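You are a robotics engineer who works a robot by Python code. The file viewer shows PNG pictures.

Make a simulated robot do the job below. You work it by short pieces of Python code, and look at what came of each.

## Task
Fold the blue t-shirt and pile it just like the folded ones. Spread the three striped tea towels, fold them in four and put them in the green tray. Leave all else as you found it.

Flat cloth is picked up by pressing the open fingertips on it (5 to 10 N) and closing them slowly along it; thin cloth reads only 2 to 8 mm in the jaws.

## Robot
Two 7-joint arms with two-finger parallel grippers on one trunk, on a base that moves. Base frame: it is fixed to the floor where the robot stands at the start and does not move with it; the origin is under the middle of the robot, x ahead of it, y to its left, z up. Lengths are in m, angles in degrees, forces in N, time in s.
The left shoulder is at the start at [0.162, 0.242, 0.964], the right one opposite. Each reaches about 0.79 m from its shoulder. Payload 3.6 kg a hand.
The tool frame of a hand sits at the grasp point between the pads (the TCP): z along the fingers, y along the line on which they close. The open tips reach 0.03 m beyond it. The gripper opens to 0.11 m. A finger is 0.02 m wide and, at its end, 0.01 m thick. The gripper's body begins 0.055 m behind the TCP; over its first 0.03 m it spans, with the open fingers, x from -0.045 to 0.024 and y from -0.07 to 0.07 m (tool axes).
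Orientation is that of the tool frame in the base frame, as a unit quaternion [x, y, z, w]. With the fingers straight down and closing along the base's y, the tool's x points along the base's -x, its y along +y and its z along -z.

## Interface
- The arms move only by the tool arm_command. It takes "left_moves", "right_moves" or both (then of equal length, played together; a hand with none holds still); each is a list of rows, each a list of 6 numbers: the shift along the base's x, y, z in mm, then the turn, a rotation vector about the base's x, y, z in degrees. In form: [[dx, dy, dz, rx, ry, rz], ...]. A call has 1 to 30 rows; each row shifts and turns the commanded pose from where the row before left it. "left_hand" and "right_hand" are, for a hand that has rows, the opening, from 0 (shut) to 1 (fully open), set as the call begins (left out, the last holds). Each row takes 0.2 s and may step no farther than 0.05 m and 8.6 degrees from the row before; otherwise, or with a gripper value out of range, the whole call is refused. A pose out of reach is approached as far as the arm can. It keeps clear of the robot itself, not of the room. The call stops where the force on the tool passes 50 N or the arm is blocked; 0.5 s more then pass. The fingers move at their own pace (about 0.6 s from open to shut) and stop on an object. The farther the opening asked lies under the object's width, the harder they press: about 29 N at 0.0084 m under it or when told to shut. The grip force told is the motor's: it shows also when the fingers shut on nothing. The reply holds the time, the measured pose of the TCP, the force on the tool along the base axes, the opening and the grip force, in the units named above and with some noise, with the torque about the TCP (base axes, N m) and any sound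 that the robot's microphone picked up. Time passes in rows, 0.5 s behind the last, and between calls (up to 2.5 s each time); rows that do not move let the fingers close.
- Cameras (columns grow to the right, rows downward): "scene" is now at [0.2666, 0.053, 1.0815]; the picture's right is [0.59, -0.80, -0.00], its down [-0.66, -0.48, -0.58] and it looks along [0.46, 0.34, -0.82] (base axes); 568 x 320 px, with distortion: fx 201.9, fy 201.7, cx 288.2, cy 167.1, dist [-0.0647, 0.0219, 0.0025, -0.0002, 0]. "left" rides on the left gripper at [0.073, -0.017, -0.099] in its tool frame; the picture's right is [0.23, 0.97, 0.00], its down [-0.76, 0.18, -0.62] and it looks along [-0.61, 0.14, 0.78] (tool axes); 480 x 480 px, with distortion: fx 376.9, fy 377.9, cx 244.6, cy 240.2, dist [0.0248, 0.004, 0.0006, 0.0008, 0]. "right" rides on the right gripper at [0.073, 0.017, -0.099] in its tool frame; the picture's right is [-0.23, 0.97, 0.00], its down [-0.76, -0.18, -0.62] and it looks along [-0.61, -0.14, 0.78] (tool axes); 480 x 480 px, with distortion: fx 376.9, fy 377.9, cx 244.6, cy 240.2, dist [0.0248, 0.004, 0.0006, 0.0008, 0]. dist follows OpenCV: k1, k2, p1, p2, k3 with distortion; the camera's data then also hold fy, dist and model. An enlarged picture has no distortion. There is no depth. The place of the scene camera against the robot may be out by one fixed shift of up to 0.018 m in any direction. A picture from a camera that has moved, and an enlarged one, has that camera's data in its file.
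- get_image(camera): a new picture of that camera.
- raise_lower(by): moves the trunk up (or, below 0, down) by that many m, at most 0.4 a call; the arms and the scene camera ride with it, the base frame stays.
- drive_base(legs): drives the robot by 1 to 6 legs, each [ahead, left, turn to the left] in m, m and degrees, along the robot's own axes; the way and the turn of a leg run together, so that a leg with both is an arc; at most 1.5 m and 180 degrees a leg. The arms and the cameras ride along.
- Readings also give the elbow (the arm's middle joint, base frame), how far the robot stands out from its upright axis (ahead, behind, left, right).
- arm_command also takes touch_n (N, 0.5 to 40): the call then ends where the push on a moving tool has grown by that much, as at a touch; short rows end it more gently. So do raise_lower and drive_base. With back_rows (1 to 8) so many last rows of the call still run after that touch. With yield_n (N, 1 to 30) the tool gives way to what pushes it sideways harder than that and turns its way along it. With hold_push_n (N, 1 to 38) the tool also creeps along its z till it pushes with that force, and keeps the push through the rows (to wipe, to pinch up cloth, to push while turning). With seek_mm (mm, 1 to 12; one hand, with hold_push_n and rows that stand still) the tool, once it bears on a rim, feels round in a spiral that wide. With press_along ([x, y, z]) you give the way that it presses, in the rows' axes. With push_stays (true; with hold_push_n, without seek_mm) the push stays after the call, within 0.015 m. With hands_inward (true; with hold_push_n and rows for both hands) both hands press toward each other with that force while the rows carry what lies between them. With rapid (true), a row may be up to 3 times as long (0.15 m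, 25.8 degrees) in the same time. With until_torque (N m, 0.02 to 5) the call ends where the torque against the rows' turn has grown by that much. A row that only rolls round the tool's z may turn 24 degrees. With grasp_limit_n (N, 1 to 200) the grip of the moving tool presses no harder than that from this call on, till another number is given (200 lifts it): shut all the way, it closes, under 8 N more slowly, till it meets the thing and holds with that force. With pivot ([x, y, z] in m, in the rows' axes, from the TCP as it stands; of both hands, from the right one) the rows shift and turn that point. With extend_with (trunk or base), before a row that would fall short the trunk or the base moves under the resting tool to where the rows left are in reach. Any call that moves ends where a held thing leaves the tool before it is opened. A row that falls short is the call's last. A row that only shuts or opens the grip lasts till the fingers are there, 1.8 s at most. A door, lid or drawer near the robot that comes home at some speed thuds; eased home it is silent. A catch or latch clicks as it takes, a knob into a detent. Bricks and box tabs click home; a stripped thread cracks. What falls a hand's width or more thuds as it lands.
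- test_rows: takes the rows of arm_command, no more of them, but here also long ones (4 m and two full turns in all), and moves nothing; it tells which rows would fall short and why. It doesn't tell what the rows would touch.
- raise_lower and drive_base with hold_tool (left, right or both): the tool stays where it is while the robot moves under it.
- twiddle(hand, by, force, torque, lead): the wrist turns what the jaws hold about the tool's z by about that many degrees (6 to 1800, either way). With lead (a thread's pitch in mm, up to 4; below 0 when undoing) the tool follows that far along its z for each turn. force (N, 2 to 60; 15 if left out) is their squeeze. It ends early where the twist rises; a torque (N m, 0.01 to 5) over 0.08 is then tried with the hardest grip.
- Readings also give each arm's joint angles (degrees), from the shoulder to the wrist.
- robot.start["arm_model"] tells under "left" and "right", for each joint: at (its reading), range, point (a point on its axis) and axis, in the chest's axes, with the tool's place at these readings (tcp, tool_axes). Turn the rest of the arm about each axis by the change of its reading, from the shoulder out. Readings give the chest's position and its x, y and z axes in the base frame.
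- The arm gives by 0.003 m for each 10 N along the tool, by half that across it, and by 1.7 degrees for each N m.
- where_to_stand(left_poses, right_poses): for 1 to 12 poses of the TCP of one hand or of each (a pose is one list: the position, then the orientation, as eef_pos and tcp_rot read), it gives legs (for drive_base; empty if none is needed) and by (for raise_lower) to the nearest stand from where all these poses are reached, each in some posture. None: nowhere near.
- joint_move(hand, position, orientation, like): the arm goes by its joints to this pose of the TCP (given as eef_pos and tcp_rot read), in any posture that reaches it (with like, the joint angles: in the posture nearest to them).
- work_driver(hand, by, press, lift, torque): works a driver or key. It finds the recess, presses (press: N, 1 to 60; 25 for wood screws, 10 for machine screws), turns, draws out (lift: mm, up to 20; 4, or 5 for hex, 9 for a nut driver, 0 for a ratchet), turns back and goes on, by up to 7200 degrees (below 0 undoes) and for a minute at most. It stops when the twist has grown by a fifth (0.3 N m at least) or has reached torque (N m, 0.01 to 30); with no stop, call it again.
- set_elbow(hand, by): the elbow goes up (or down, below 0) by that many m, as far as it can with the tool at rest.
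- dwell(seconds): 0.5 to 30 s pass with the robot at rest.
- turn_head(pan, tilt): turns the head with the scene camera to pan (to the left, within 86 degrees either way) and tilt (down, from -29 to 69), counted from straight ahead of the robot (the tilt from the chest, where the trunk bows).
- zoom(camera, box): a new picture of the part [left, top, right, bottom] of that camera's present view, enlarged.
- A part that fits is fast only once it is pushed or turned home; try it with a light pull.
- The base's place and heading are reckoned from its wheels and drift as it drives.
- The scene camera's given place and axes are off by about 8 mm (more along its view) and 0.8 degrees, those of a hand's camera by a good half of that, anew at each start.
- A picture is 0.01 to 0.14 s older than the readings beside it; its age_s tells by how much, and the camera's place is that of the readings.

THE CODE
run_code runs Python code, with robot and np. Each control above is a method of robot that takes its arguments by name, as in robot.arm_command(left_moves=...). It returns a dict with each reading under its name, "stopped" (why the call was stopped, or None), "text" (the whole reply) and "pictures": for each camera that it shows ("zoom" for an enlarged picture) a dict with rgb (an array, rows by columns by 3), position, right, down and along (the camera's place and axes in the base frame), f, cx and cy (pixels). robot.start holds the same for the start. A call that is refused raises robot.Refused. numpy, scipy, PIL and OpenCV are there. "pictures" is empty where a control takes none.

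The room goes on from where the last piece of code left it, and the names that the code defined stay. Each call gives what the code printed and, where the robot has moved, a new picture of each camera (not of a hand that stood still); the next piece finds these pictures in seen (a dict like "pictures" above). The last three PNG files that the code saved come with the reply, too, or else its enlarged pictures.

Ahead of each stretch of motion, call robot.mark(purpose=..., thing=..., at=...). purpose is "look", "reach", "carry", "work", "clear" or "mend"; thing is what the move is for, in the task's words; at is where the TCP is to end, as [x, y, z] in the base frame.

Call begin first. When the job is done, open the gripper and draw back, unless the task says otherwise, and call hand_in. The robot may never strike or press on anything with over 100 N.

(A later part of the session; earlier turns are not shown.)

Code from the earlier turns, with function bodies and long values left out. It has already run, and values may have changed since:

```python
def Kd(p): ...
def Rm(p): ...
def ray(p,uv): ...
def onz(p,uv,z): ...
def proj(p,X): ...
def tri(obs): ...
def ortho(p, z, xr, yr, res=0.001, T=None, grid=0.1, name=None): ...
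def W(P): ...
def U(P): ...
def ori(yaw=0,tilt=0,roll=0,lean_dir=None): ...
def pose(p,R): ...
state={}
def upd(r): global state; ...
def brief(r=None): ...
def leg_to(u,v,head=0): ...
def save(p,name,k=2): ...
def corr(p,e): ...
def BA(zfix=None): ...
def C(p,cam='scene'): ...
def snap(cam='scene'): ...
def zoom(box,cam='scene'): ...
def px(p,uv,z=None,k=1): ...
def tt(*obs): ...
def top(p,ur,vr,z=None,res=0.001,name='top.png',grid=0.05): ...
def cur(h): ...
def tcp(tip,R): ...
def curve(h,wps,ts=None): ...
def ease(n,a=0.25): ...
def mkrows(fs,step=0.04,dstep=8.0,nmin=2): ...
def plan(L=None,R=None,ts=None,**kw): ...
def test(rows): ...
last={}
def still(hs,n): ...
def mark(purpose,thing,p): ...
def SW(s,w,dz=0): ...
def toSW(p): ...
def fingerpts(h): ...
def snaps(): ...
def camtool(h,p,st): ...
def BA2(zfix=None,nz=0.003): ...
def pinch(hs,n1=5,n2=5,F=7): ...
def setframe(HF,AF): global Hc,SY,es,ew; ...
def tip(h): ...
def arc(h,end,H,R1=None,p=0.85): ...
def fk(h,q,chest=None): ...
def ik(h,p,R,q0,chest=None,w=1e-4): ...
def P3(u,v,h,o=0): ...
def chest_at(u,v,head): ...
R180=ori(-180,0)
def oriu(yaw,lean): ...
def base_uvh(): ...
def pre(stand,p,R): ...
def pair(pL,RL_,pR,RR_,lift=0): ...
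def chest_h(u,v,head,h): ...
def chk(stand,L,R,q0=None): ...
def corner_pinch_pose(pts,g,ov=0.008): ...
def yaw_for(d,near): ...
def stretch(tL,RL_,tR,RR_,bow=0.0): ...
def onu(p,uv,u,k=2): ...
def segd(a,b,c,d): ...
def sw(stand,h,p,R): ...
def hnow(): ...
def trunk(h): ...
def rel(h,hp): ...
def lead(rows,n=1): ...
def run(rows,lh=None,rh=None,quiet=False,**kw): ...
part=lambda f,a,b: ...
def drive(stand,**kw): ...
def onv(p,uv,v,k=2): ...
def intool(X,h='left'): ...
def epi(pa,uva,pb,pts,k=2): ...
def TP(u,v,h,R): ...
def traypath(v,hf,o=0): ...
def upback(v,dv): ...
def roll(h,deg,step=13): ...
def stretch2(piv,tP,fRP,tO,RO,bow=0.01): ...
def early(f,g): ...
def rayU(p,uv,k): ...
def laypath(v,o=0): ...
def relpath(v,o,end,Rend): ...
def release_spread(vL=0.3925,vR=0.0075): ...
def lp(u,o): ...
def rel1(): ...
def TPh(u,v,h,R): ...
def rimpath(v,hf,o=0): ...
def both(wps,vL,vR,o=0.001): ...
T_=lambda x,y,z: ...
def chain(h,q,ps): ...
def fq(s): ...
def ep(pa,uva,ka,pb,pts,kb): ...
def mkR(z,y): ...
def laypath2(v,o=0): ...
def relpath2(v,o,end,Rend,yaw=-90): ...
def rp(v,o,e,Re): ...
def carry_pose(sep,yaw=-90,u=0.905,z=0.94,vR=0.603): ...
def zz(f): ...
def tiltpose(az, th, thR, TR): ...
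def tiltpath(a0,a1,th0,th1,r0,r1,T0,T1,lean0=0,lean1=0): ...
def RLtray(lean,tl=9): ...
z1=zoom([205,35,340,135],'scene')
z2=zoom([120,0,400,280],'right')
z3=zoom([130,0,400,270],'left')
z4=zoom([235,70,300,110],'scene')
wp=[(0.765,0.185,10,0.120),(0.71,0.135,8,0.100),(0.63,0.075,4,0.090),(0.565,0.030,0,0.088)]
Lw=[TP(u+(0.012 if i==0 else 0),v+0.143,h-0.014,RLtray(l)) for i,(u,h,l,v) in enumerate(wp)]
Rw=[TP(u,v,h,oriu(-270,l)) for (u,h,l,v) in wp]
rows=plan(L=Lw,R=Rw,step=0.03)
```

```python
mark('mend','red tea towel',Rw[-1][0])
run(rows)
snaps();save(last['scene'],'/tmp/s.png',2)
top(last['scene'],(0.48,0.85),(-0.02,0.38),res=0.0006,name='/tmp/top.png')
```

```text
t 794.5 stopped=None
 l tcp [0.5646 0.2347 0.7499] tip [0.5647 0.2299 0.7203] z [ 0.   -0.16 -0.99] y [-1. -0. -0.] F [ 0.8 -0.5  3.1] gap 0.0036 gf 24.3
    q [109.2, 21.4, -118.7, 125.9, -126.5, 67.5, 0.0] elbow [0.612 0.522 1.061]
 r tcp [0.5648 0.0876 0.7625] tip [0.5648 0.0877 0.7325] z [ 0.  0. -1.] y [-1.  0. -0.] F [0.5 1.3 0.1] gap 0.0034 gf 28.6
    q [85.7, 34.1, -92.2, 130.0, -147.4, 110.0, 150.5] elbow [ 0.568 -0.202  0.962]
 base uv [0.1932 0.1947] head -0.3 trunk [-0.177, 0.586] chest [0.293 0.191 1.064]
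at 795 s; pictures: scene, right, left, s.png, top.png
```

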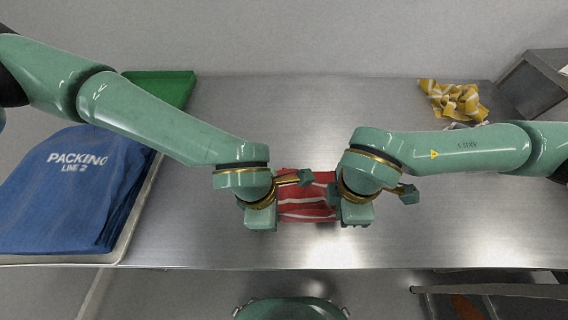

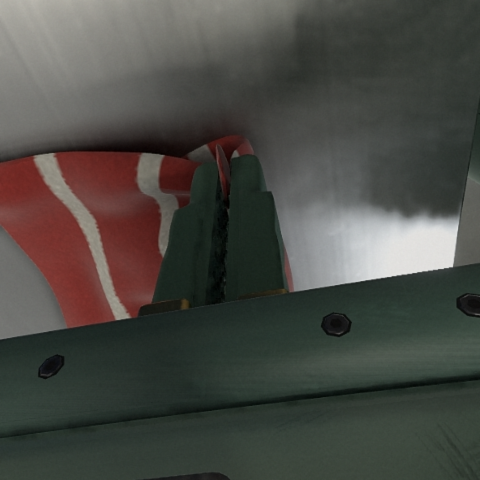

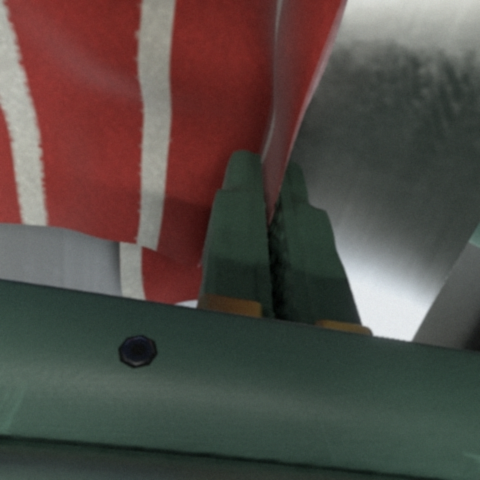

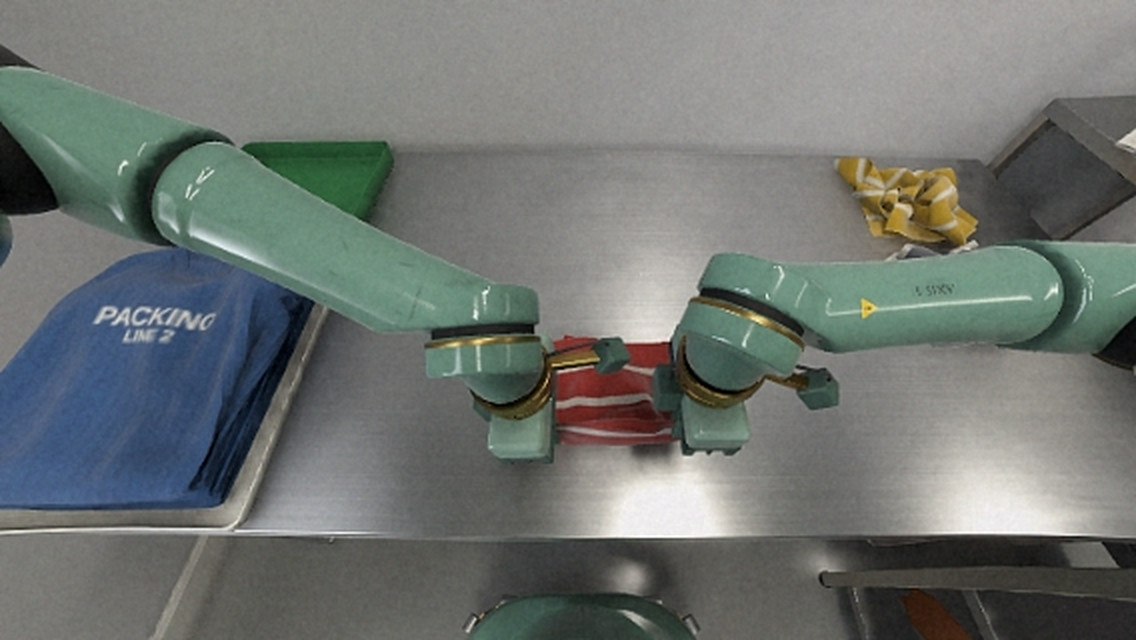

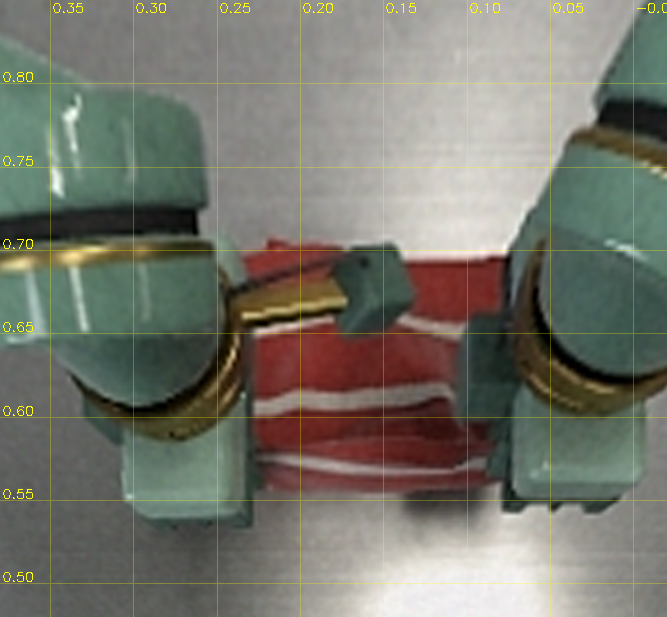

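```python
Lw=[TP(0.53,0.231,0.020,RLtray(-6,5)),TP(0.515,0.235,0.03,RLtray(-10,5)),TP(0.515,0.27,0.09,oriu(-255,-8)),TP(0.58,0.38,0.13,oriu(-180,0)),TP(0.66,0.42,0.12,oriu(-90,0))]
Rw=[TP(0.53,0.088,0.025,oriu(-270,-6)),TP(0.515,0.088,0.032,oriu(-270,-10)),TP(0.515,0.09,0.09,oriu(-270,-8)),TP(0.60,0.12,0.125,oriu(-270,0)),TP(0.68,0.15,0.11,oriu(-270,0))]
rows=lead(plan(L=Lw,R=Rw,ts=[0.12,0.2,0.33,0.66,1.0],step=0.04,dstep=8.4),2)
t=test(rows)
chain('left',state['left_joint angles'],Lw);chain('right',state['right_joint angles'],Rw)
```

```text
41 rows: every row is in reach
[0.53 0.23 0.75] [ 109.   18. -118.  126. -119.   71.   -1.] err 0.0000 el [0.62 0.51 1.06]
[0.52 0.24 0.76] [ 109.   20. -116.  127. -115.   71.   -4.] err 0.0000 el [0.61 0.51 1.06]
[0.52 0.27 0.82] [ 118.   24. -112.  134. -109.   81.    7.] err 0.0000 el [0.6  0.54 1.11]
[0.58 0.38 0.86] [ 123.   51. -110.  137. -115.   93.   57.] err 0.0000 el [0.52 0.66 1.11]
[0.66 0.42 0.85] [ 115.   54. -103.  120. -119.   98.  126.] err 0.0000 el [0.52 0.67 1.08]
[0.53 0.09 0.76] [  83.   34.  -92.  131. -144.  111.  152.] err 0.0000 el [ 0.56 -0.2   0.95]
[0.52 0.09 0.76] [  82.   34.  -90.  132. -140.  112.  151.] err 0.0000 el [ 0.56 -0.2   0.95]
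[0.52 0.09 0.82] [  89.   33.  -85.  136. -135.  118.  153.] err 0.0000 el [ 0.58 -0.2   0.98]
[0.6  0.12 0.86] [  98.   27.  -84.  123. -135.  118.  146.] err 0.0000 el [ 0.6  -0.17  1.02]
[0.68 0.15 0.84] [  98.   20.  -86.  102. -134.  114.  134.] err 0.0000 el [ 0.61 -0.13  1.02]
at 795 s; pictures: scene
```

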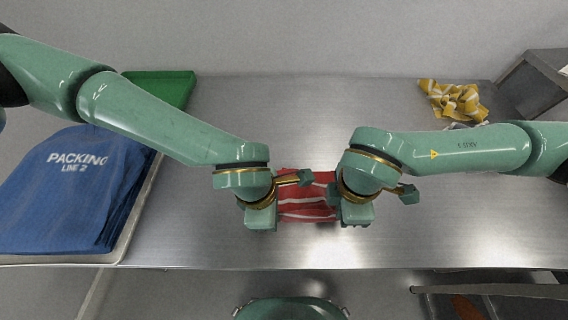

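```python
rows=lead(plan(L=Lw,R=Rw,ts=[0.08,0.14,0.26,0.6,1.0],step=0.045,dstep=8.5),2)
mark('mend','red tea towel',Rw[-1][0])
run(rows,lh=0.4,rh=0.4)
snaps()
top(last['scene'],(0.48,0.85),(-0.02,0.38),res=0.0005,name='/tmp/top.png')
```

```text
t 802.8 stopped=None
 l tcp [0.6603 0.4209 0.8507] tip [0.6604 0.4209 0.8207] z [ 0. -0. -1.] y [ 1. -0.  0.] F [ 0.2  0.2 -0.1] gap 0.0437 gf 0.2
    q [115.4, 54.2, -104.2, 120.8, -118.7, 97.7, 126.1] elbow [0.516 0.669 1.084]
 r tcp [0.6807 0.1498 0.842 ] tip [0.6806 0.1497 0.812 ] z [-0. -0. -1.] y [-1.   -0.01  0.  ] F [0.4 0.6 0.2] gap 0.0434 gf 0.0
    q [98.5, 20.0, -85.5, 102.6, -134.6, 114.6, 133.9] elbow [ 0.611 -0.13   1.019]
 base uv [0.1932 0.1947] head -0.3 trunk [-0.177, 0.586] chest [0.293 0.191 1.063]
at 803 s; pictures: scene, right, left, top.png
```

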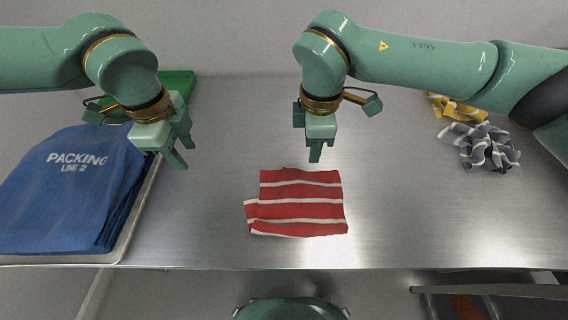

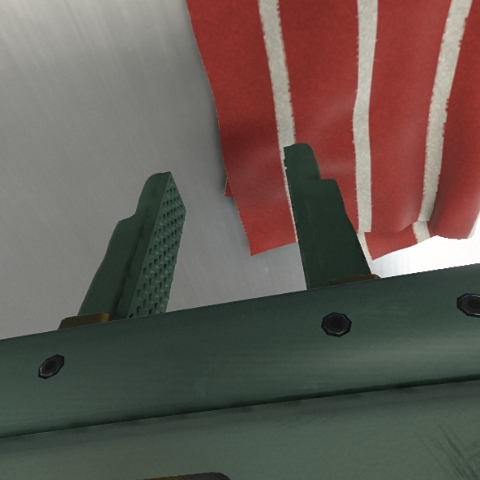

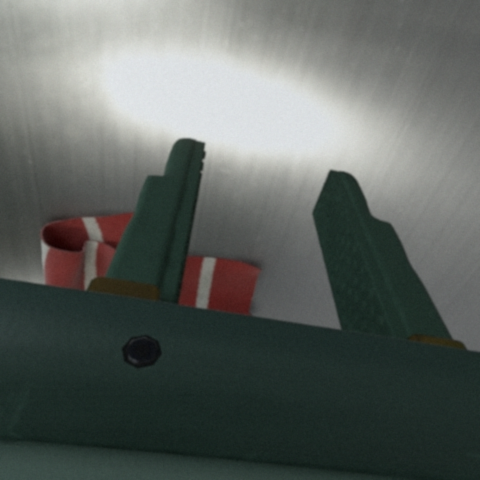

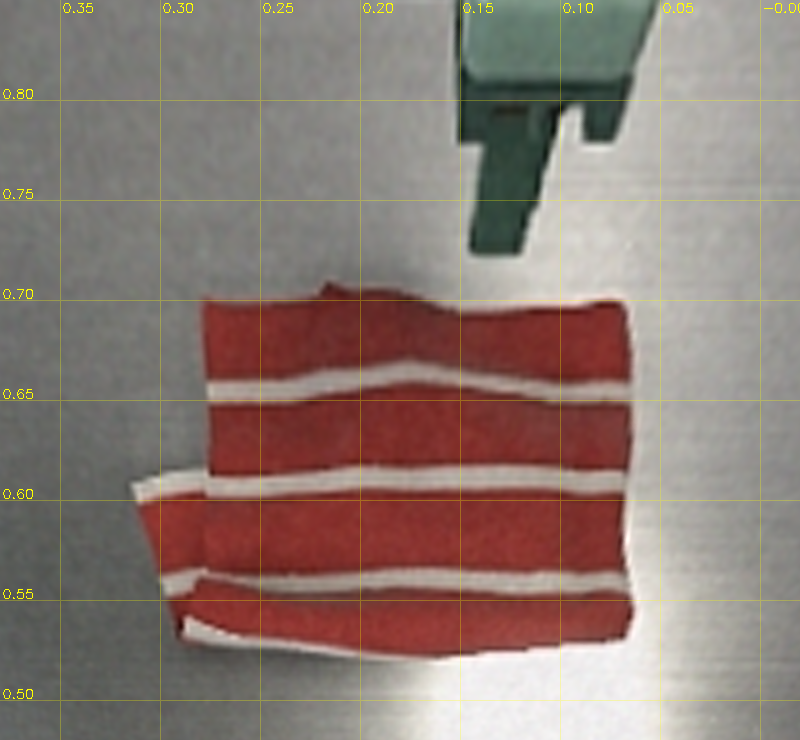

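```python
Rr=oriu(-270,0)
rows=plan(R=[TP(0.669,0.25,0.05,Rr),TP(0.667,0.265,0.006,Rr)],step=0.035)
t=test(rows)
if 'short' not in t:
    mark('reach','red tea towel',TP(0.667,0.265,0.0,Rr)[0])
    run(rows,rh=0.48,quiet=True)
    pinch(['right'],4,5,5)
```

```text
7 rows: every row is in reach
push [([0.0, 0.6, 1.2], 0.7319)]
t 808.1 stopped=None
 l tcp [0.6606 0.4205 0.8505] tip [0.6607 0.4205 0.8205] z [ 0. -0. -1.] y [ 1. -0.  0.] F [ 0.1  0.2 -0.4] gap 0.0437 gf 0.0
    q [115.3, 54.2, -104.2, 120.7, -118.8, 97.6, 126.0] elbow [0.517 0.669 1.084]
 r tcp [0.6666 0.2653 0.7316] tip [0.6667 0.2654 0.7016] z [ 0.  0. -1.] y [-1.  0. -0.] F [1.2 0.3 4.2] gap 0.0026 gf 28.8
    q [86.1, -0.9, -91.1, 81.4, -142.7, 104.1, 140.6] elbow [ 0.604 -0.017  0.95 ]
 base uv [0.1932 0.1947] head -0.3 trunk [-0.177, 0.586] chest [0.293 0.191 1.064]
at 808 s; pictures: scene, right
```

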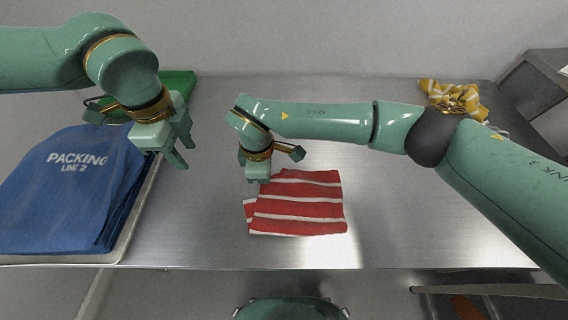

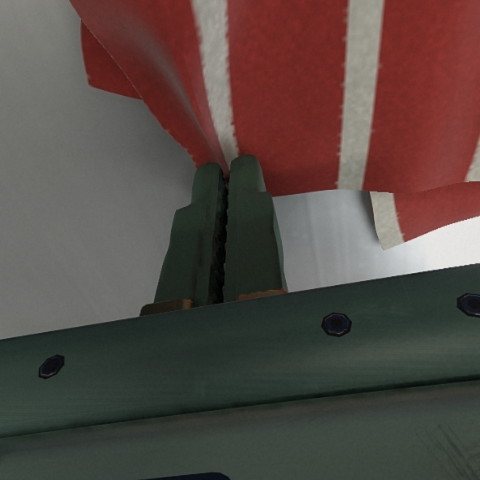

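```python
Rw=[TP(0.655,0.255,0.045,oriu(-262,0)),TP(0.615,0.19,0.10,oriu(-225,0)),TP(0.595,0.095,0.115,oriu(-180,0))]
rows=plan(R=Rw,step=0.035,dstep=8.4)
t=test(rows)
if 'short' not in t:
    mark('mend','red tea towel',Rw[-1][0])
    run(rows)
    snaps()
    top(last['scene'],(0.48,0.85),(-0.02,0.38),res=0.0005,name='/tmp/top.png')
```

```text
14 rows: every row is in reach
t 811.4 stopped=None
 l tcp [0.661  0.4206 0.8505] tip [0.661  0.4206 0.8205] z [ 0. -0. -1.] y [ 1. -0.  0.] F [ 0.2  0.3 -0.3] gap 0.0437 gf 0.0
    q [115.3, 54.2, -104.2, 120.7, -118.8, 97.6, 126.0] elbow [0.517 0.669 1.083]
 r tcp [0.5947 0.0948 0.8458] tip [0.5948 0.0946 0.8158] z [ 0.   -0.01 -1.  ] y [-0.   -1.    0.01] F [ 0.2  0.8 -0.3] gap 0.0026 gf 29.6
    q [109.4, 32.0, -97.8, 127.5, -123.1, 101.0, 64.3] elbow [ 0.591 -0.192  1.07 ]
 base uv [0.1932 0.1947] head -0.3 trunk [-0.177, 0.586] chest [0.293 0.191 1.063]
at 811 s; pictures: scene, right, top.png
```

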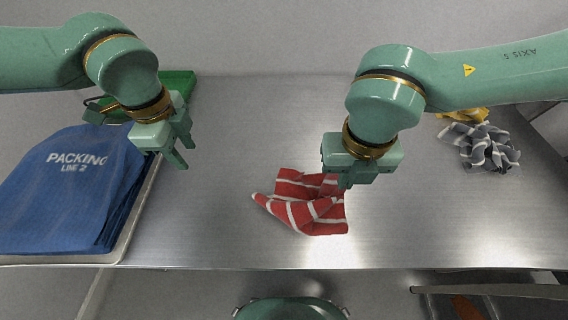

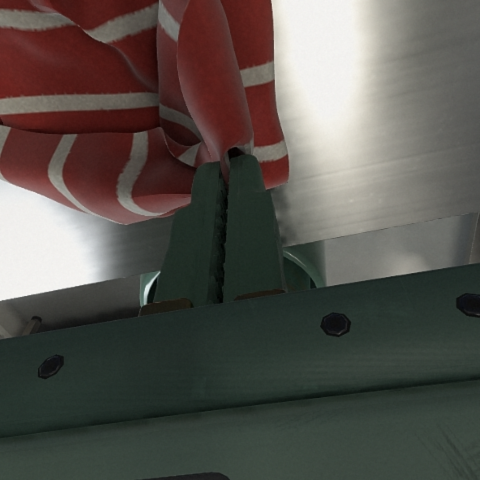

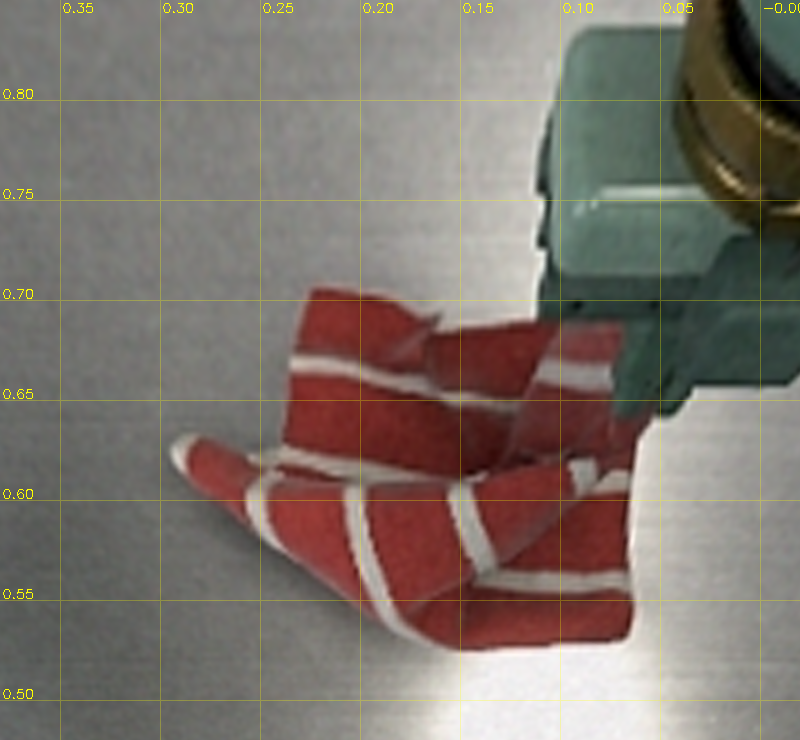

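```python
Rl=oriu(-100,0)
Lw=[TP(0.672,0.25,0.06,Rl),TP(0.673,0.218,0.005,Rl)]
rows=plan(L=Lw,step=0.04)
t=test(rows)
if 'short' not in t:
    mark('reach','red tea towel',Lw[-1][0])
    run(rows,lh=0.46,quiet=True)
    pinch(['left'],4,5,5)
```

```text
8 rows: every row is in reach
push [([0.2, 1.1, 6.3], 0.7332)]
t 817.6 stopped=None
 l tcp [0.673  0.2185 0.7331] tip [0.6732 0.2183 0.7031] z [ 0. -0. -1.] y [ 0.98 -0.17  0.01] F [ 0.4 -0.8  5.1] gap 0.0026 gf 26.7
    q [97.8, 16.0, -104.8, 97.6, -126.7, 88.2, 138.4] elbow [0.616 0.49  1.006]
 r tcp [0.5945 0.0941 0.8463] tip [0.5946 0.094  0.8163] z [ 0. -0. -1.] y [ 0. -1.  0.] F [ 0.5  0.7 -0.2] gap 0.0026 gf 29.5
    q [109.5, 32.1, -97.9, 127.5, -123.0, 100.9, 63.8] elbow [ 0.59  -0.192  1.07 ]
 base uv [0.1932 0.1947] head -0.3 trunk [-0.177, 0.586] chest [0.293 0.191 1.064]
at 818 s; pictures: scene, left
```

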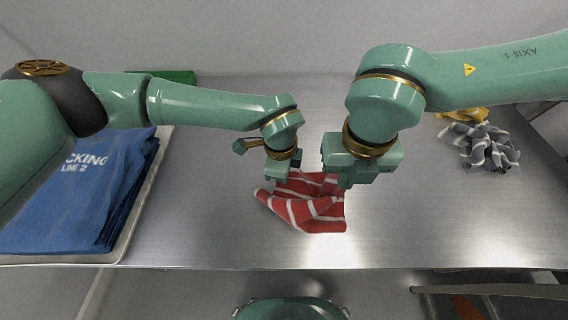

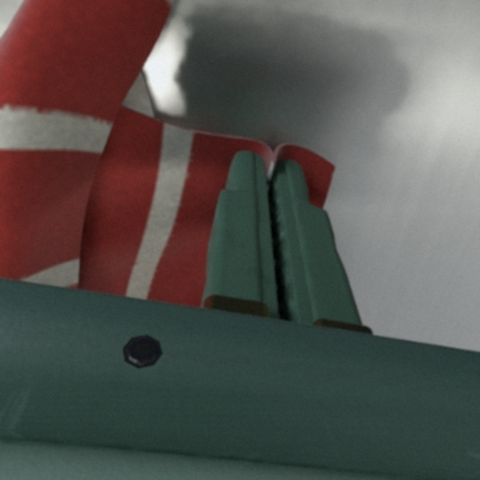

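```python
Lw=[TP(0.69,0.235,0.12,oriu(-100,3)),TP(0.77,0.30,0.27,oriu(-95,14)),TP(0.885,0.391,0.325,oriu(-90,25))]
Rw=[TP(0.63,0.06,0.20,oriu(-158,3)),TP(0.745,0.025,0.30,oriu(-120,14)),TP(0.885,0.009,0.325,oriu(-90,25))]
rows=plan(L=Lw,R=Rw,ts=[0.3,0.65,1.0],step=0.04,dstep=8.4)
t=test(rows)
if 'short' not in t:
    mark('work','red tea towel',Lw[-1][0])
    run(rows)
    snaps();save(last['scene'],'/tmp/s.png',2)
```

```text
18 rows: every row is in reach
t 822.3 stopped=None
 l tcp [0.8712 0.3906 1.0518] tip [0.8838 0.3909 1.0246] z [ 0.42  0.01 -0.91] y [ 0.91 -0.    0.42] F [ 0.5  0.1 -0.2] gap 0.0026 gf 26.6
    q [129.4, 31.3, -96.8, 76.0, -120.3, 99.3, 104.2] elbow [0.572 0.57  1.166]
 r tcp [0.8731 0.0091 1.0537] tip [0.8858 0.0092 1.0265] z [ 0.42  0.   -0.91] y [ 0.91 -0.    0.42] F [ 0.4  0.5 -0.3] gap 0.0023 gf 28.7
    q [133.6, 28.0, -103.8, 74.6, -112.5, 93.6, -72.3] elbow [ 0.57  -0.173  1.185]
 base uv [0.1932 0.1947] head -0.3 trunk [-0.177, 0.586] chest [0.293 0.191 1.064]
at 822 s; pictures: scene, right, left, s.png
```

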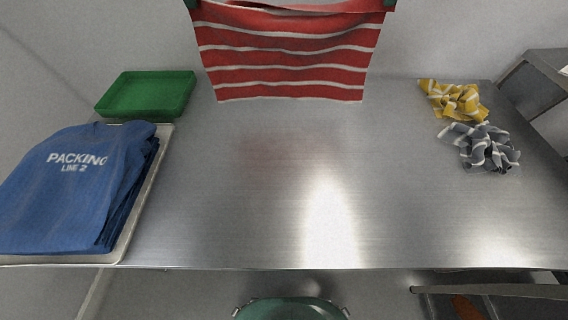

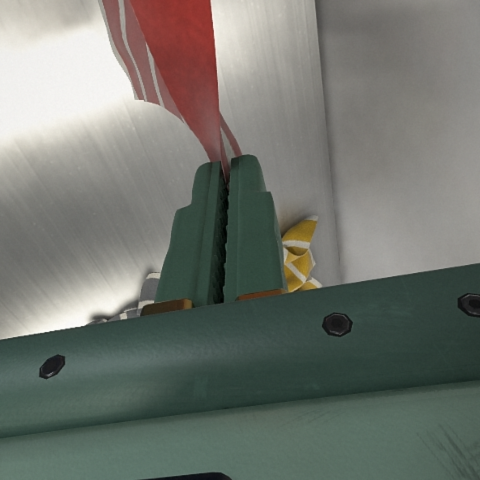

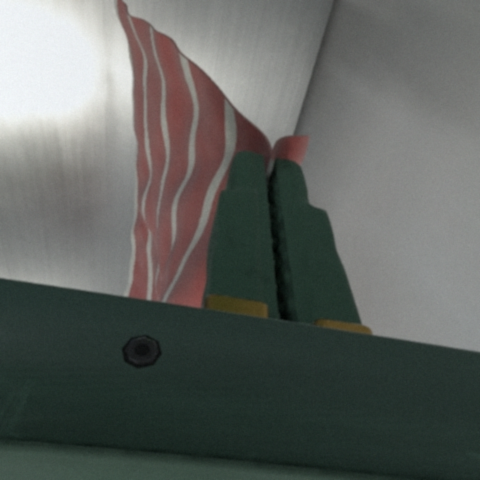

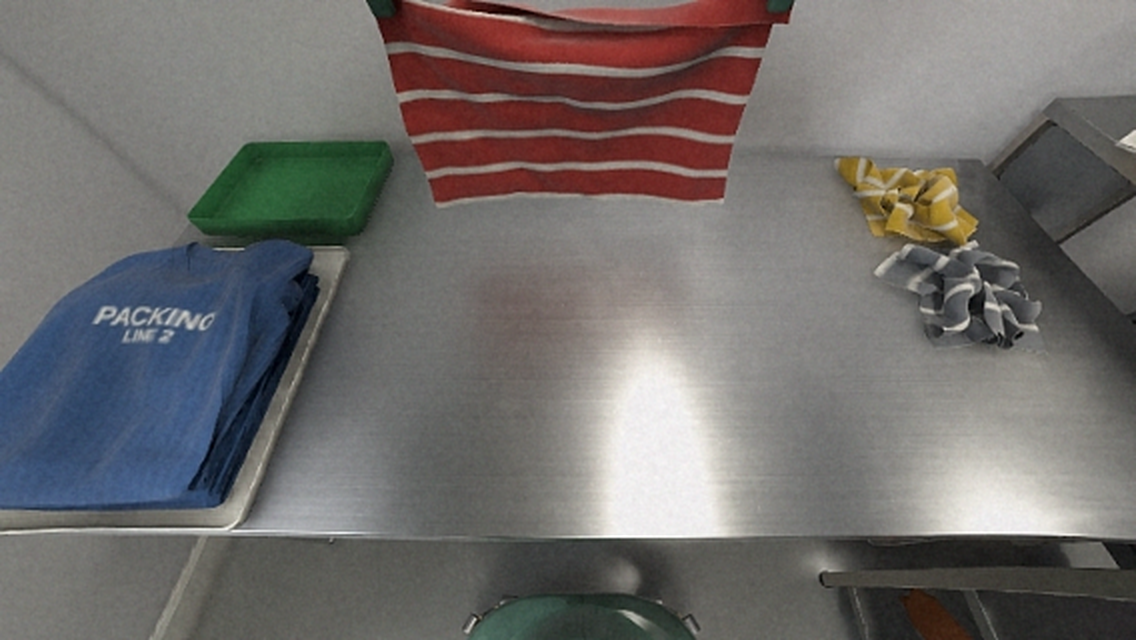

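```python
Lw=laypath(0.391,0.001)[1:];Rw=laypath(0.009)[1:]
rows=plan(L=Lw,R=Rw,step=0.032)
t=test(rows)
if 'short' not in t:
    mark('work','red tea towel',Lw[-1][0])
    run(rows)
    snaps();top(last['scene'],(0.46,0.9),(-0.1,0.5),res=0.0006,name='/tmp/top.png')
```

```text
18 rows: every row is in reach
t 827.6 stopped=None
 l tcp [0.5519 0.3916 0.7468] tip [0.5545 0.3915 0.7169] z [ 0.09 -0.   -1.  ] y [1.   0.   0.09] F [ 0.6 -0.2 -0.3] gap 0.0026 gf 26.6
    q [98.5, 53.9, -112.7, 140.9, -148.0, 90.6, 156.0] elbow [0.515 0.668 1.019]
 r tcp [0.552  0.0087 0.7453] tip [0.5546 0.0087 0.7154] z [ 0.09  0.   -1.  ] y [1.   0.   0.09] F [ 0.4  0.4 -0.2] gap 0.0023 gf 29.1
    q [105.5, 46.7, -120.4, 139.8, -144.8, 85.2, -15.8] elbow [ 0.543 -0.261  1.04 ]
 base uv [0.1932 0.1947] head -0.3 trunk [-0.177, 0.586] chest [0.293 0.191 1.063]
at 828 s; pictures: scene, right, left, top.png
```

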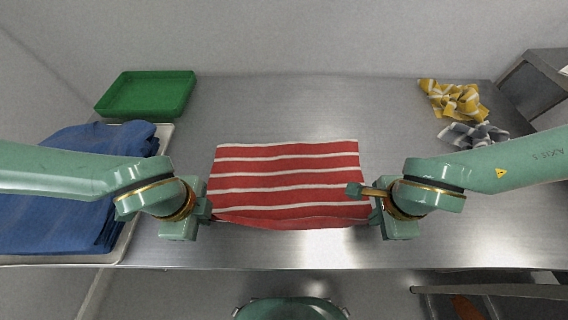

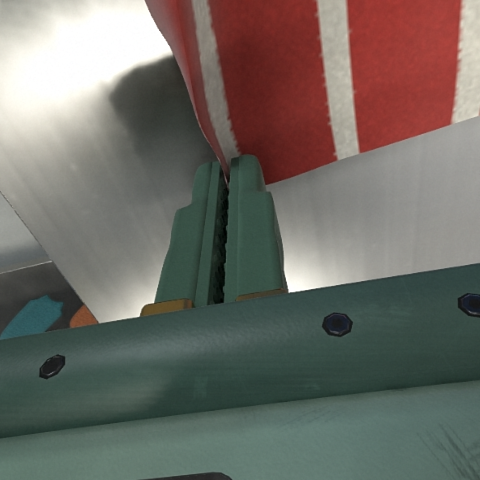

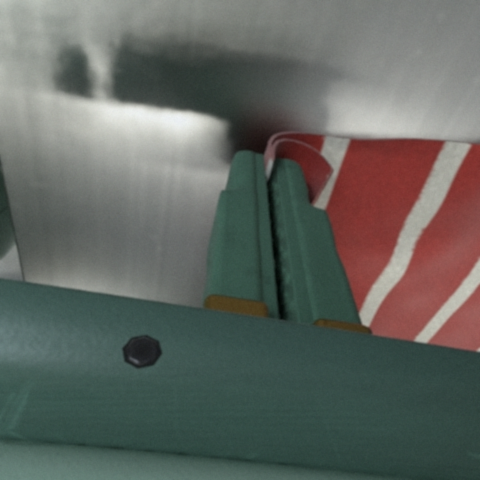

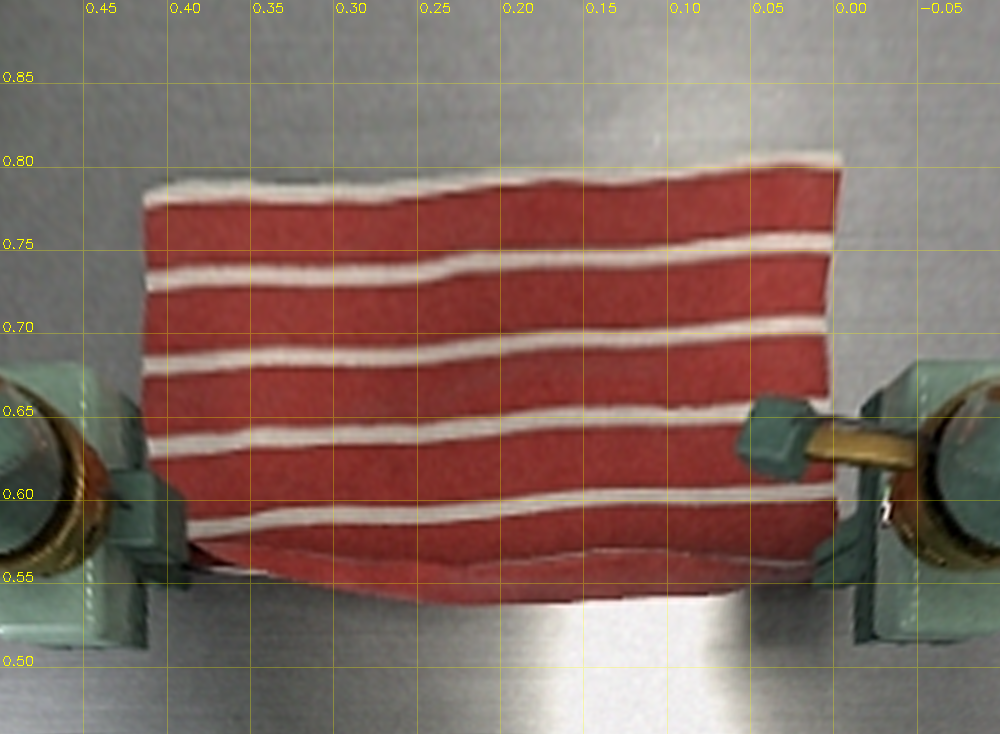

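```python
mark('clear','red tea towel',P3(0.56,0.385,0.11))
rows=plan(L=[TP(0.56,0.3915,0.016,oriu(-90,0))],R=[TP(0.553,0.0087,0.0125,oriu(-90,2))],nmin=3)
run(rows,lh=0.75,quiet=True)
snaps();save(last['left'],'/tmp/l.png',1)
```

```text
at 829 s; pictures: scene, right, left, l.png
```

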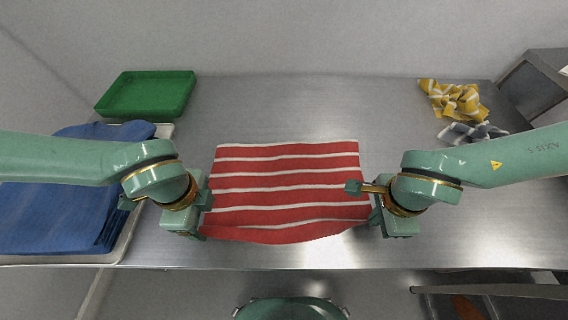

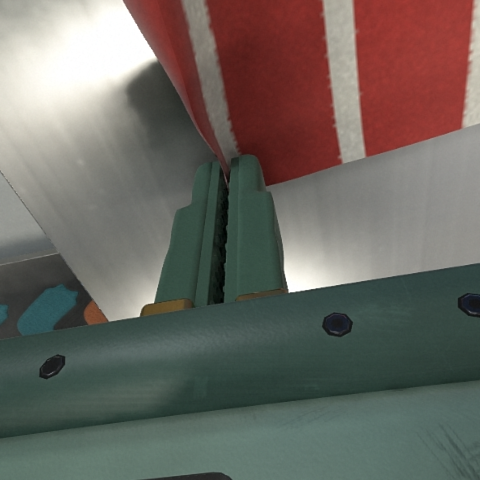

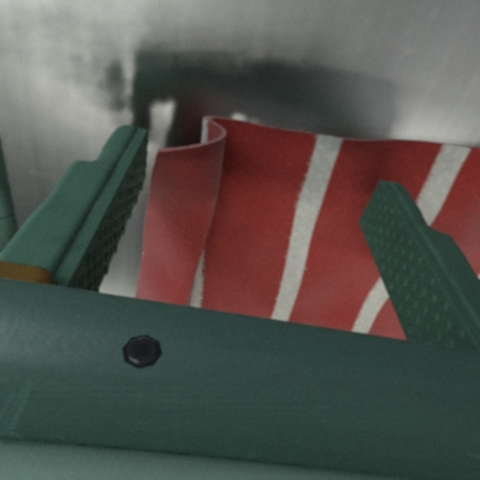

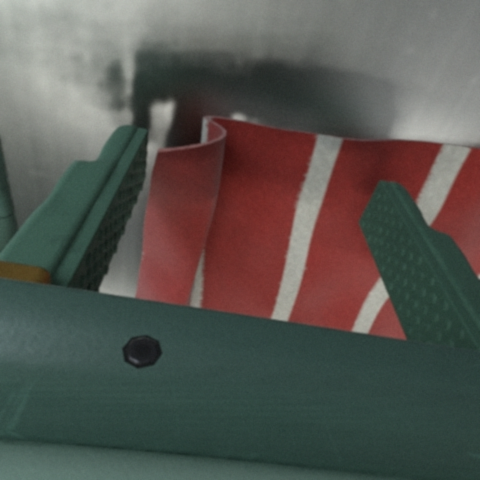

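```python
eL=P3(0.56,0.385,0.11);eR=P3(0.70,0.02,0.14)
Lw=[TP(0.525,0.3915,0.015,oriu(-90,-7)),TP(0.485,0.3915,0.018,oriu(-90,-16)),TP(0.485,0.3915,0.055,oriu(-90,-19)),(eL,oriu(-125,-8))]
rows=plan(L=Lw,R=relpath(0.009,0,eR,ori(-135)),ts=[0.24,0.45,0.6,1.0],step=0.04)
t=test(rows)
if 'short' not in t:
    run(rows,lh=0.55,rh=0.3);snaps();top(last['scene'],(0.46,0.9),(-0.1,0.5),res=0.0006,name='/tmp/top.png')
```

```text
19 rows: every row is in reach
t 832.9 stopped=None
 l tcp [0.5604 0.3849 0.8422] tip [0.5562 0.3848 0.8125] z [-0.14 -0.   -0.99] y [ 0.81 -0.57 -0.11] F [ 0.   0.1 -0.7] gap 0.0603 gf 0.0
    q [115.0, 52.3, -106.2, 135.9, -114.2, 96.9, 107.3] elbow [0.523 0.663 1.084]
 r tcp [0.7002 0.0209 0.8724] tip [0.7001 0.0207 0.8424] z [-0.   -0.01 -1.  ] y [ 0.71 -0.71  0.  ] F [ 0.5  0.6 -0.2] gap 0.0333 gf 0.0
    q [117.7, 40.1, -103.8, 109.0, -113.4, 98.0, -7.5] elbow [ 0.564 -0.23   1.104]
 base uv [0.1932 0.1947] head -0.3 trunk [-0.177, 0.586] chest [0.293 0.192 1.064]
at 833 s; pictures: scene, right, left, top.png
```

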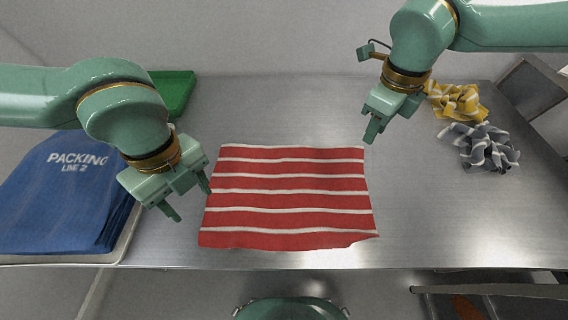

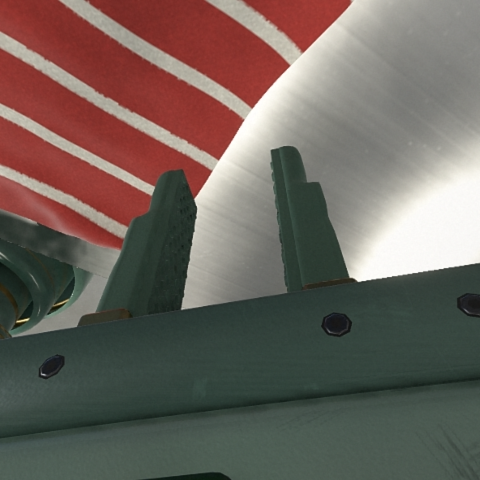

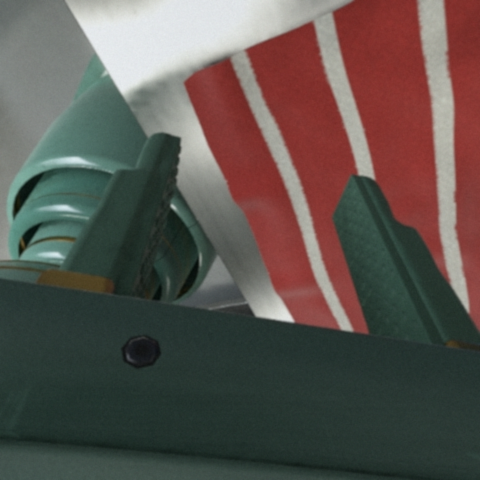

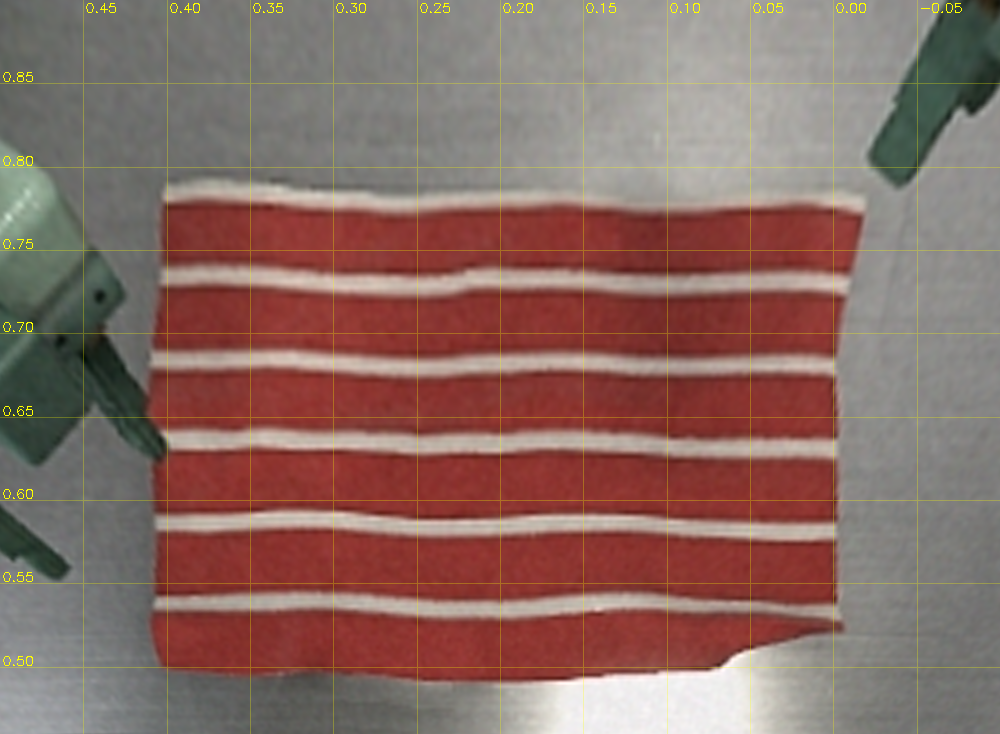

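```python
z1=zoom([320,205,400,260],'scene');save(z1,'/tmp/z1.png',2)
z2=zoom([185,125,395,260],'scene')
top(z2,(0.47,0.82),(-0.05,0.45),res=0.0005,name='/tmp/top.png')
```

```text
at 833 s; pictures: z1.png, top.png
```

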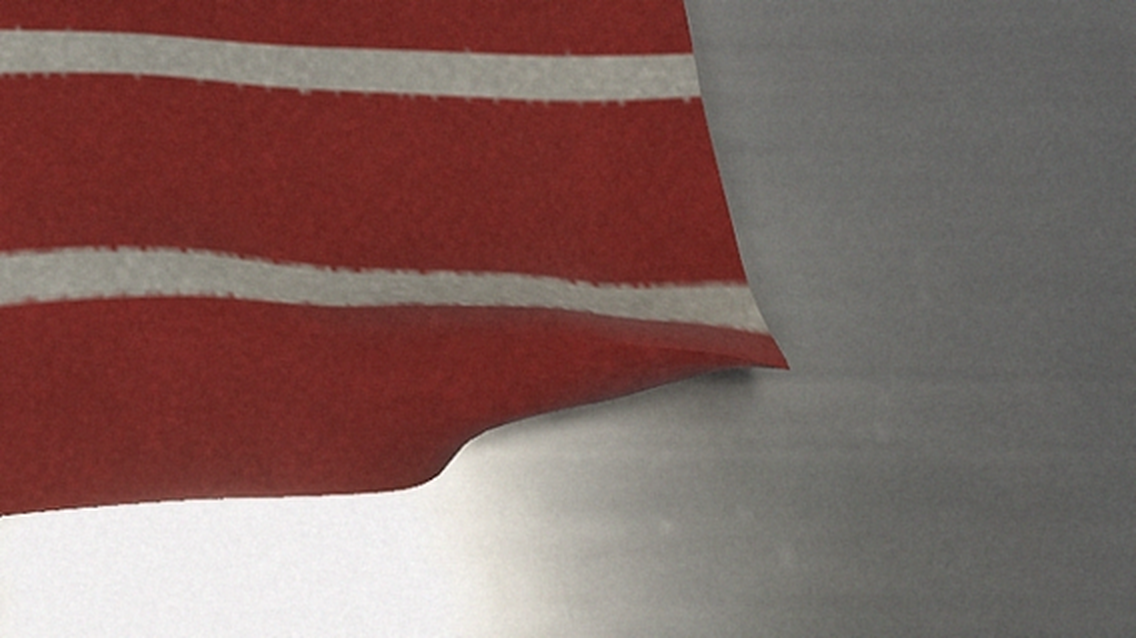

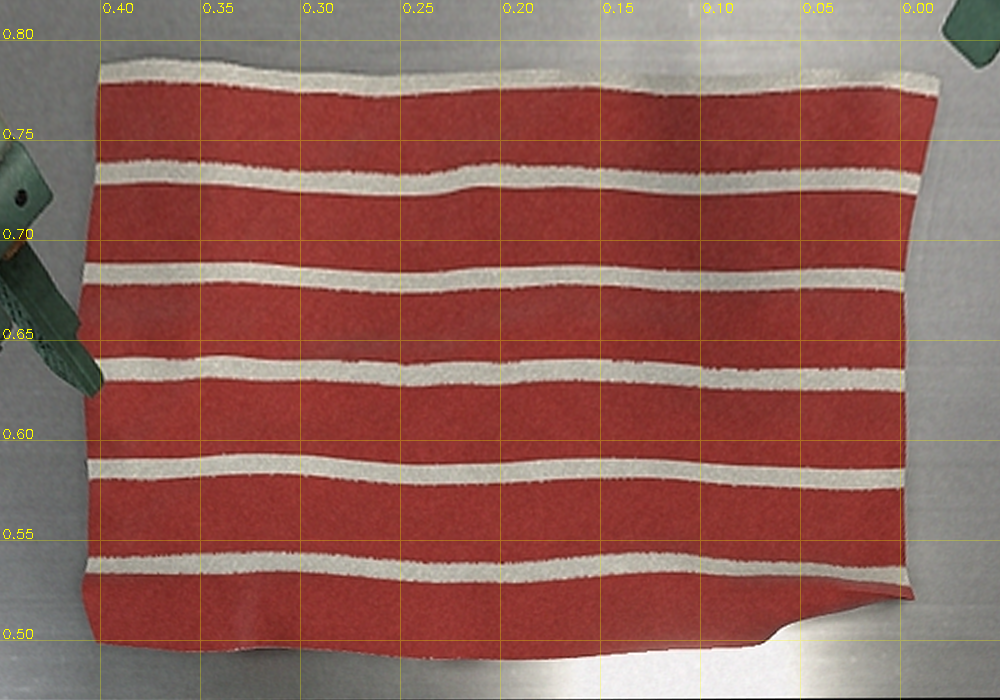

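```python
uN,uF=0.503,0.771;vN,vF=0.211,0.204
Lw=[(P3(0.515,0.27,0.07),oriu(-165,-2)),(P3(uN,vN+0.003,0.025,0.001),R180),(P3(uN,vN,0.004,0.001),R180)]
Rw=[(P3(0.755,0.15,0.08),ori(-168)),(P3(uF,vF-0.003,0.025),R180),(P3(uF,vF,0.003),R180)]
rows=plan(L=Lw,R=Rw,ts=[0.55,0.86,1.0],step=0.04,dstep=8.4)
t=test(rows)
if 'short' not in t:
    mark('reach','red tea towel',Lw[-1][0])
    run(rows,lh=0.58,rh=0.58,quiet=True)
    pinch(['left','right'],4,5,5)
```

```text
11 rows: every row is in reach
push [([-0.1, -0.1, 3.0], 0.7325), ([1.4, 0.4, 5.5], 0.732)]
t 839.7 stopped=None
 l tcp [0.5029 0.2103 0.7328] tip [0.5029 0.2103 0.7028] z [-0. -0. -1.] y [ 0. -1.  0.] F [0.9 0.2 3.3] gap 0.0026 gf 28.8
    q [101.8, 9.0, -115.7, 126.6, -134.8, 85.3, 97.2] elbow [0.623 0.455 1.022]
 r tcp [0.7705 0.2039 0.7323] tip [0.7709 0.2037 0.7023] z [ 0.01 -0.01 -1.  ] y [ 0.   -1.    0.01] F [0.4 0.3 6.1] gap 0.0026 gf 29.4
    q [95.8, 1.6, -100.7, 63.6, -121.9, 90.0, 37.0] elbow [ 0.617 -0.031  0.997]
 base uv [0.1932 0.1947] head -0.3 trunk [-0.177, 0.586] chest [0.292 0.191 1.064]
at 840 s; pictures: scene, right, left
```

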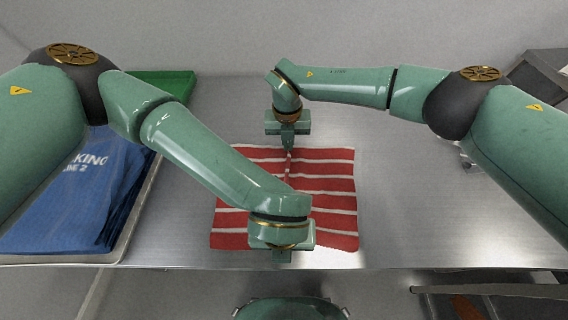

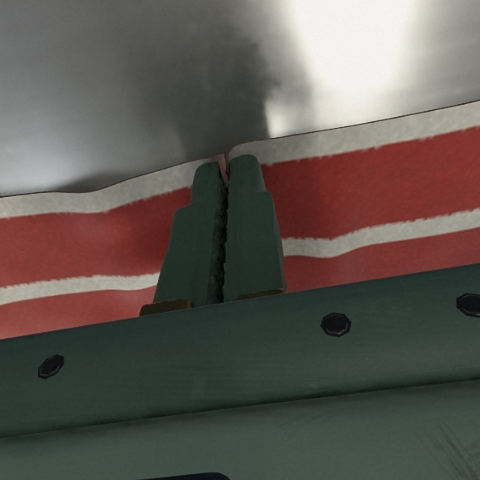

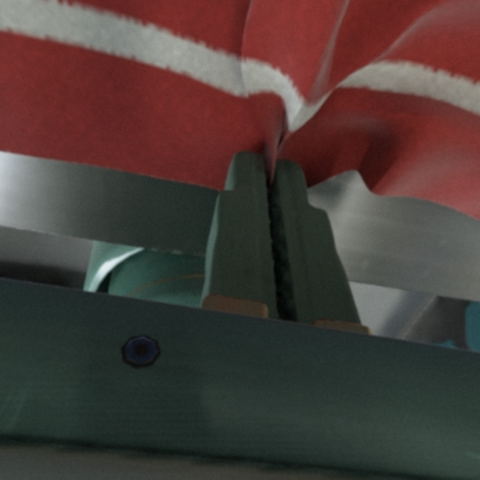

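```python
z2=zoom([185,125,395,260],'scene')
top(z2,(0.47,0.82),(-0.05,0.45),res=0.0005,name='/tmp/top.png')
```

```text
at 840 s; pictures: top.png
```

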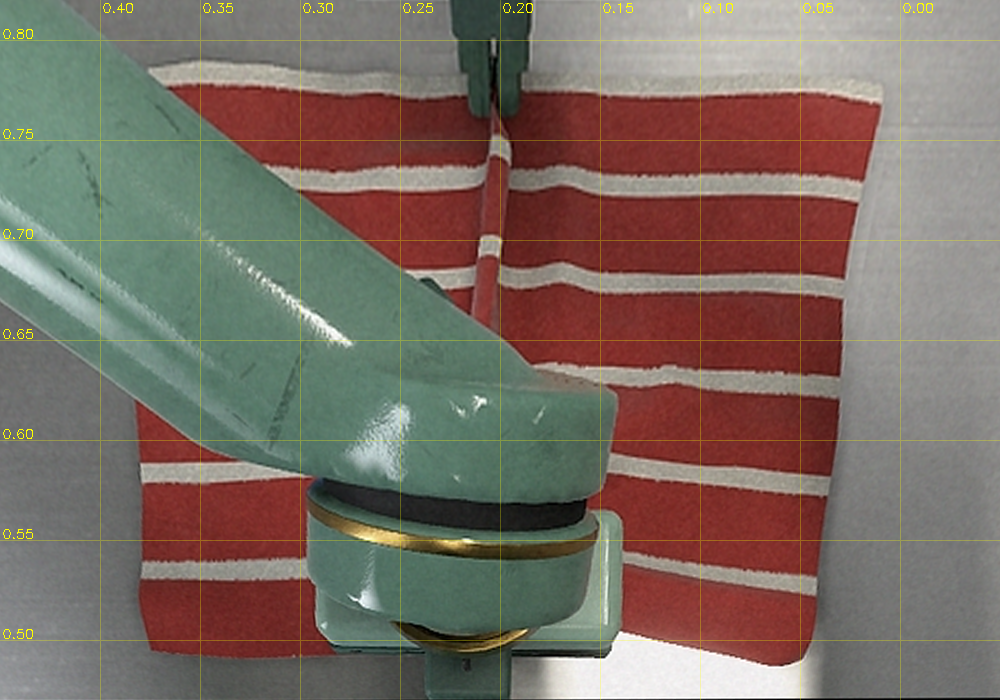

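```python
Lw=[(P3(uN,0.211,0.10,0.001),R180),(P3(uN,0.207,0.207,0.001),R180)]
Rw=[(P3(uF+0.001,0.205,0.10),R180),(P3(uF+0.002,0.207,0.207),R180)]
rows=plan(L=Lw,R=Rw,step=0.035)
t=test(rows)
if 'short' not in t:
    mark('work','red tea towel',Lw[-1][0])
    run(rows);snaps();save(last['scene'],'/tmp/s.png',2)
```

```text
8 rows: every row is in reach
t 841.7 stopped=None
 l tcp [0.5034 0.2078 0.9391] tip [0.5033 0.2078 0.9091] z [-0.  0. -1.] y [-0. -1. -0.] F [ 0.4 -0.  -0.5] gap 0.0026 gf 28.7
    q [122.9, 13.5, -87.1, 130.8, -104.8, 101.8, 85.4] elbow [0.609 0.477 1.149]
 r tcp [0.7734 0.2064 0.9372] tip [0.7732 0.2065 0.9072] z [-0.01  0.   -1.  ] y [-0. -1. -0.] F [ 0.3  0.3 -0.2] gap 0.0026 gf 28.9
    q [118.4, 2.9, -96.0, 66.7, -111.5, 109.3, 27.9] elbow [ 0.618 -0.038  1.121]
 base uv [0.1932 0.1947] head -0.3 trunk [-0.177, 0.586] chest [0.293 0.191 1.064]
at 842 s; pictures: scene, right, left, s.png
```

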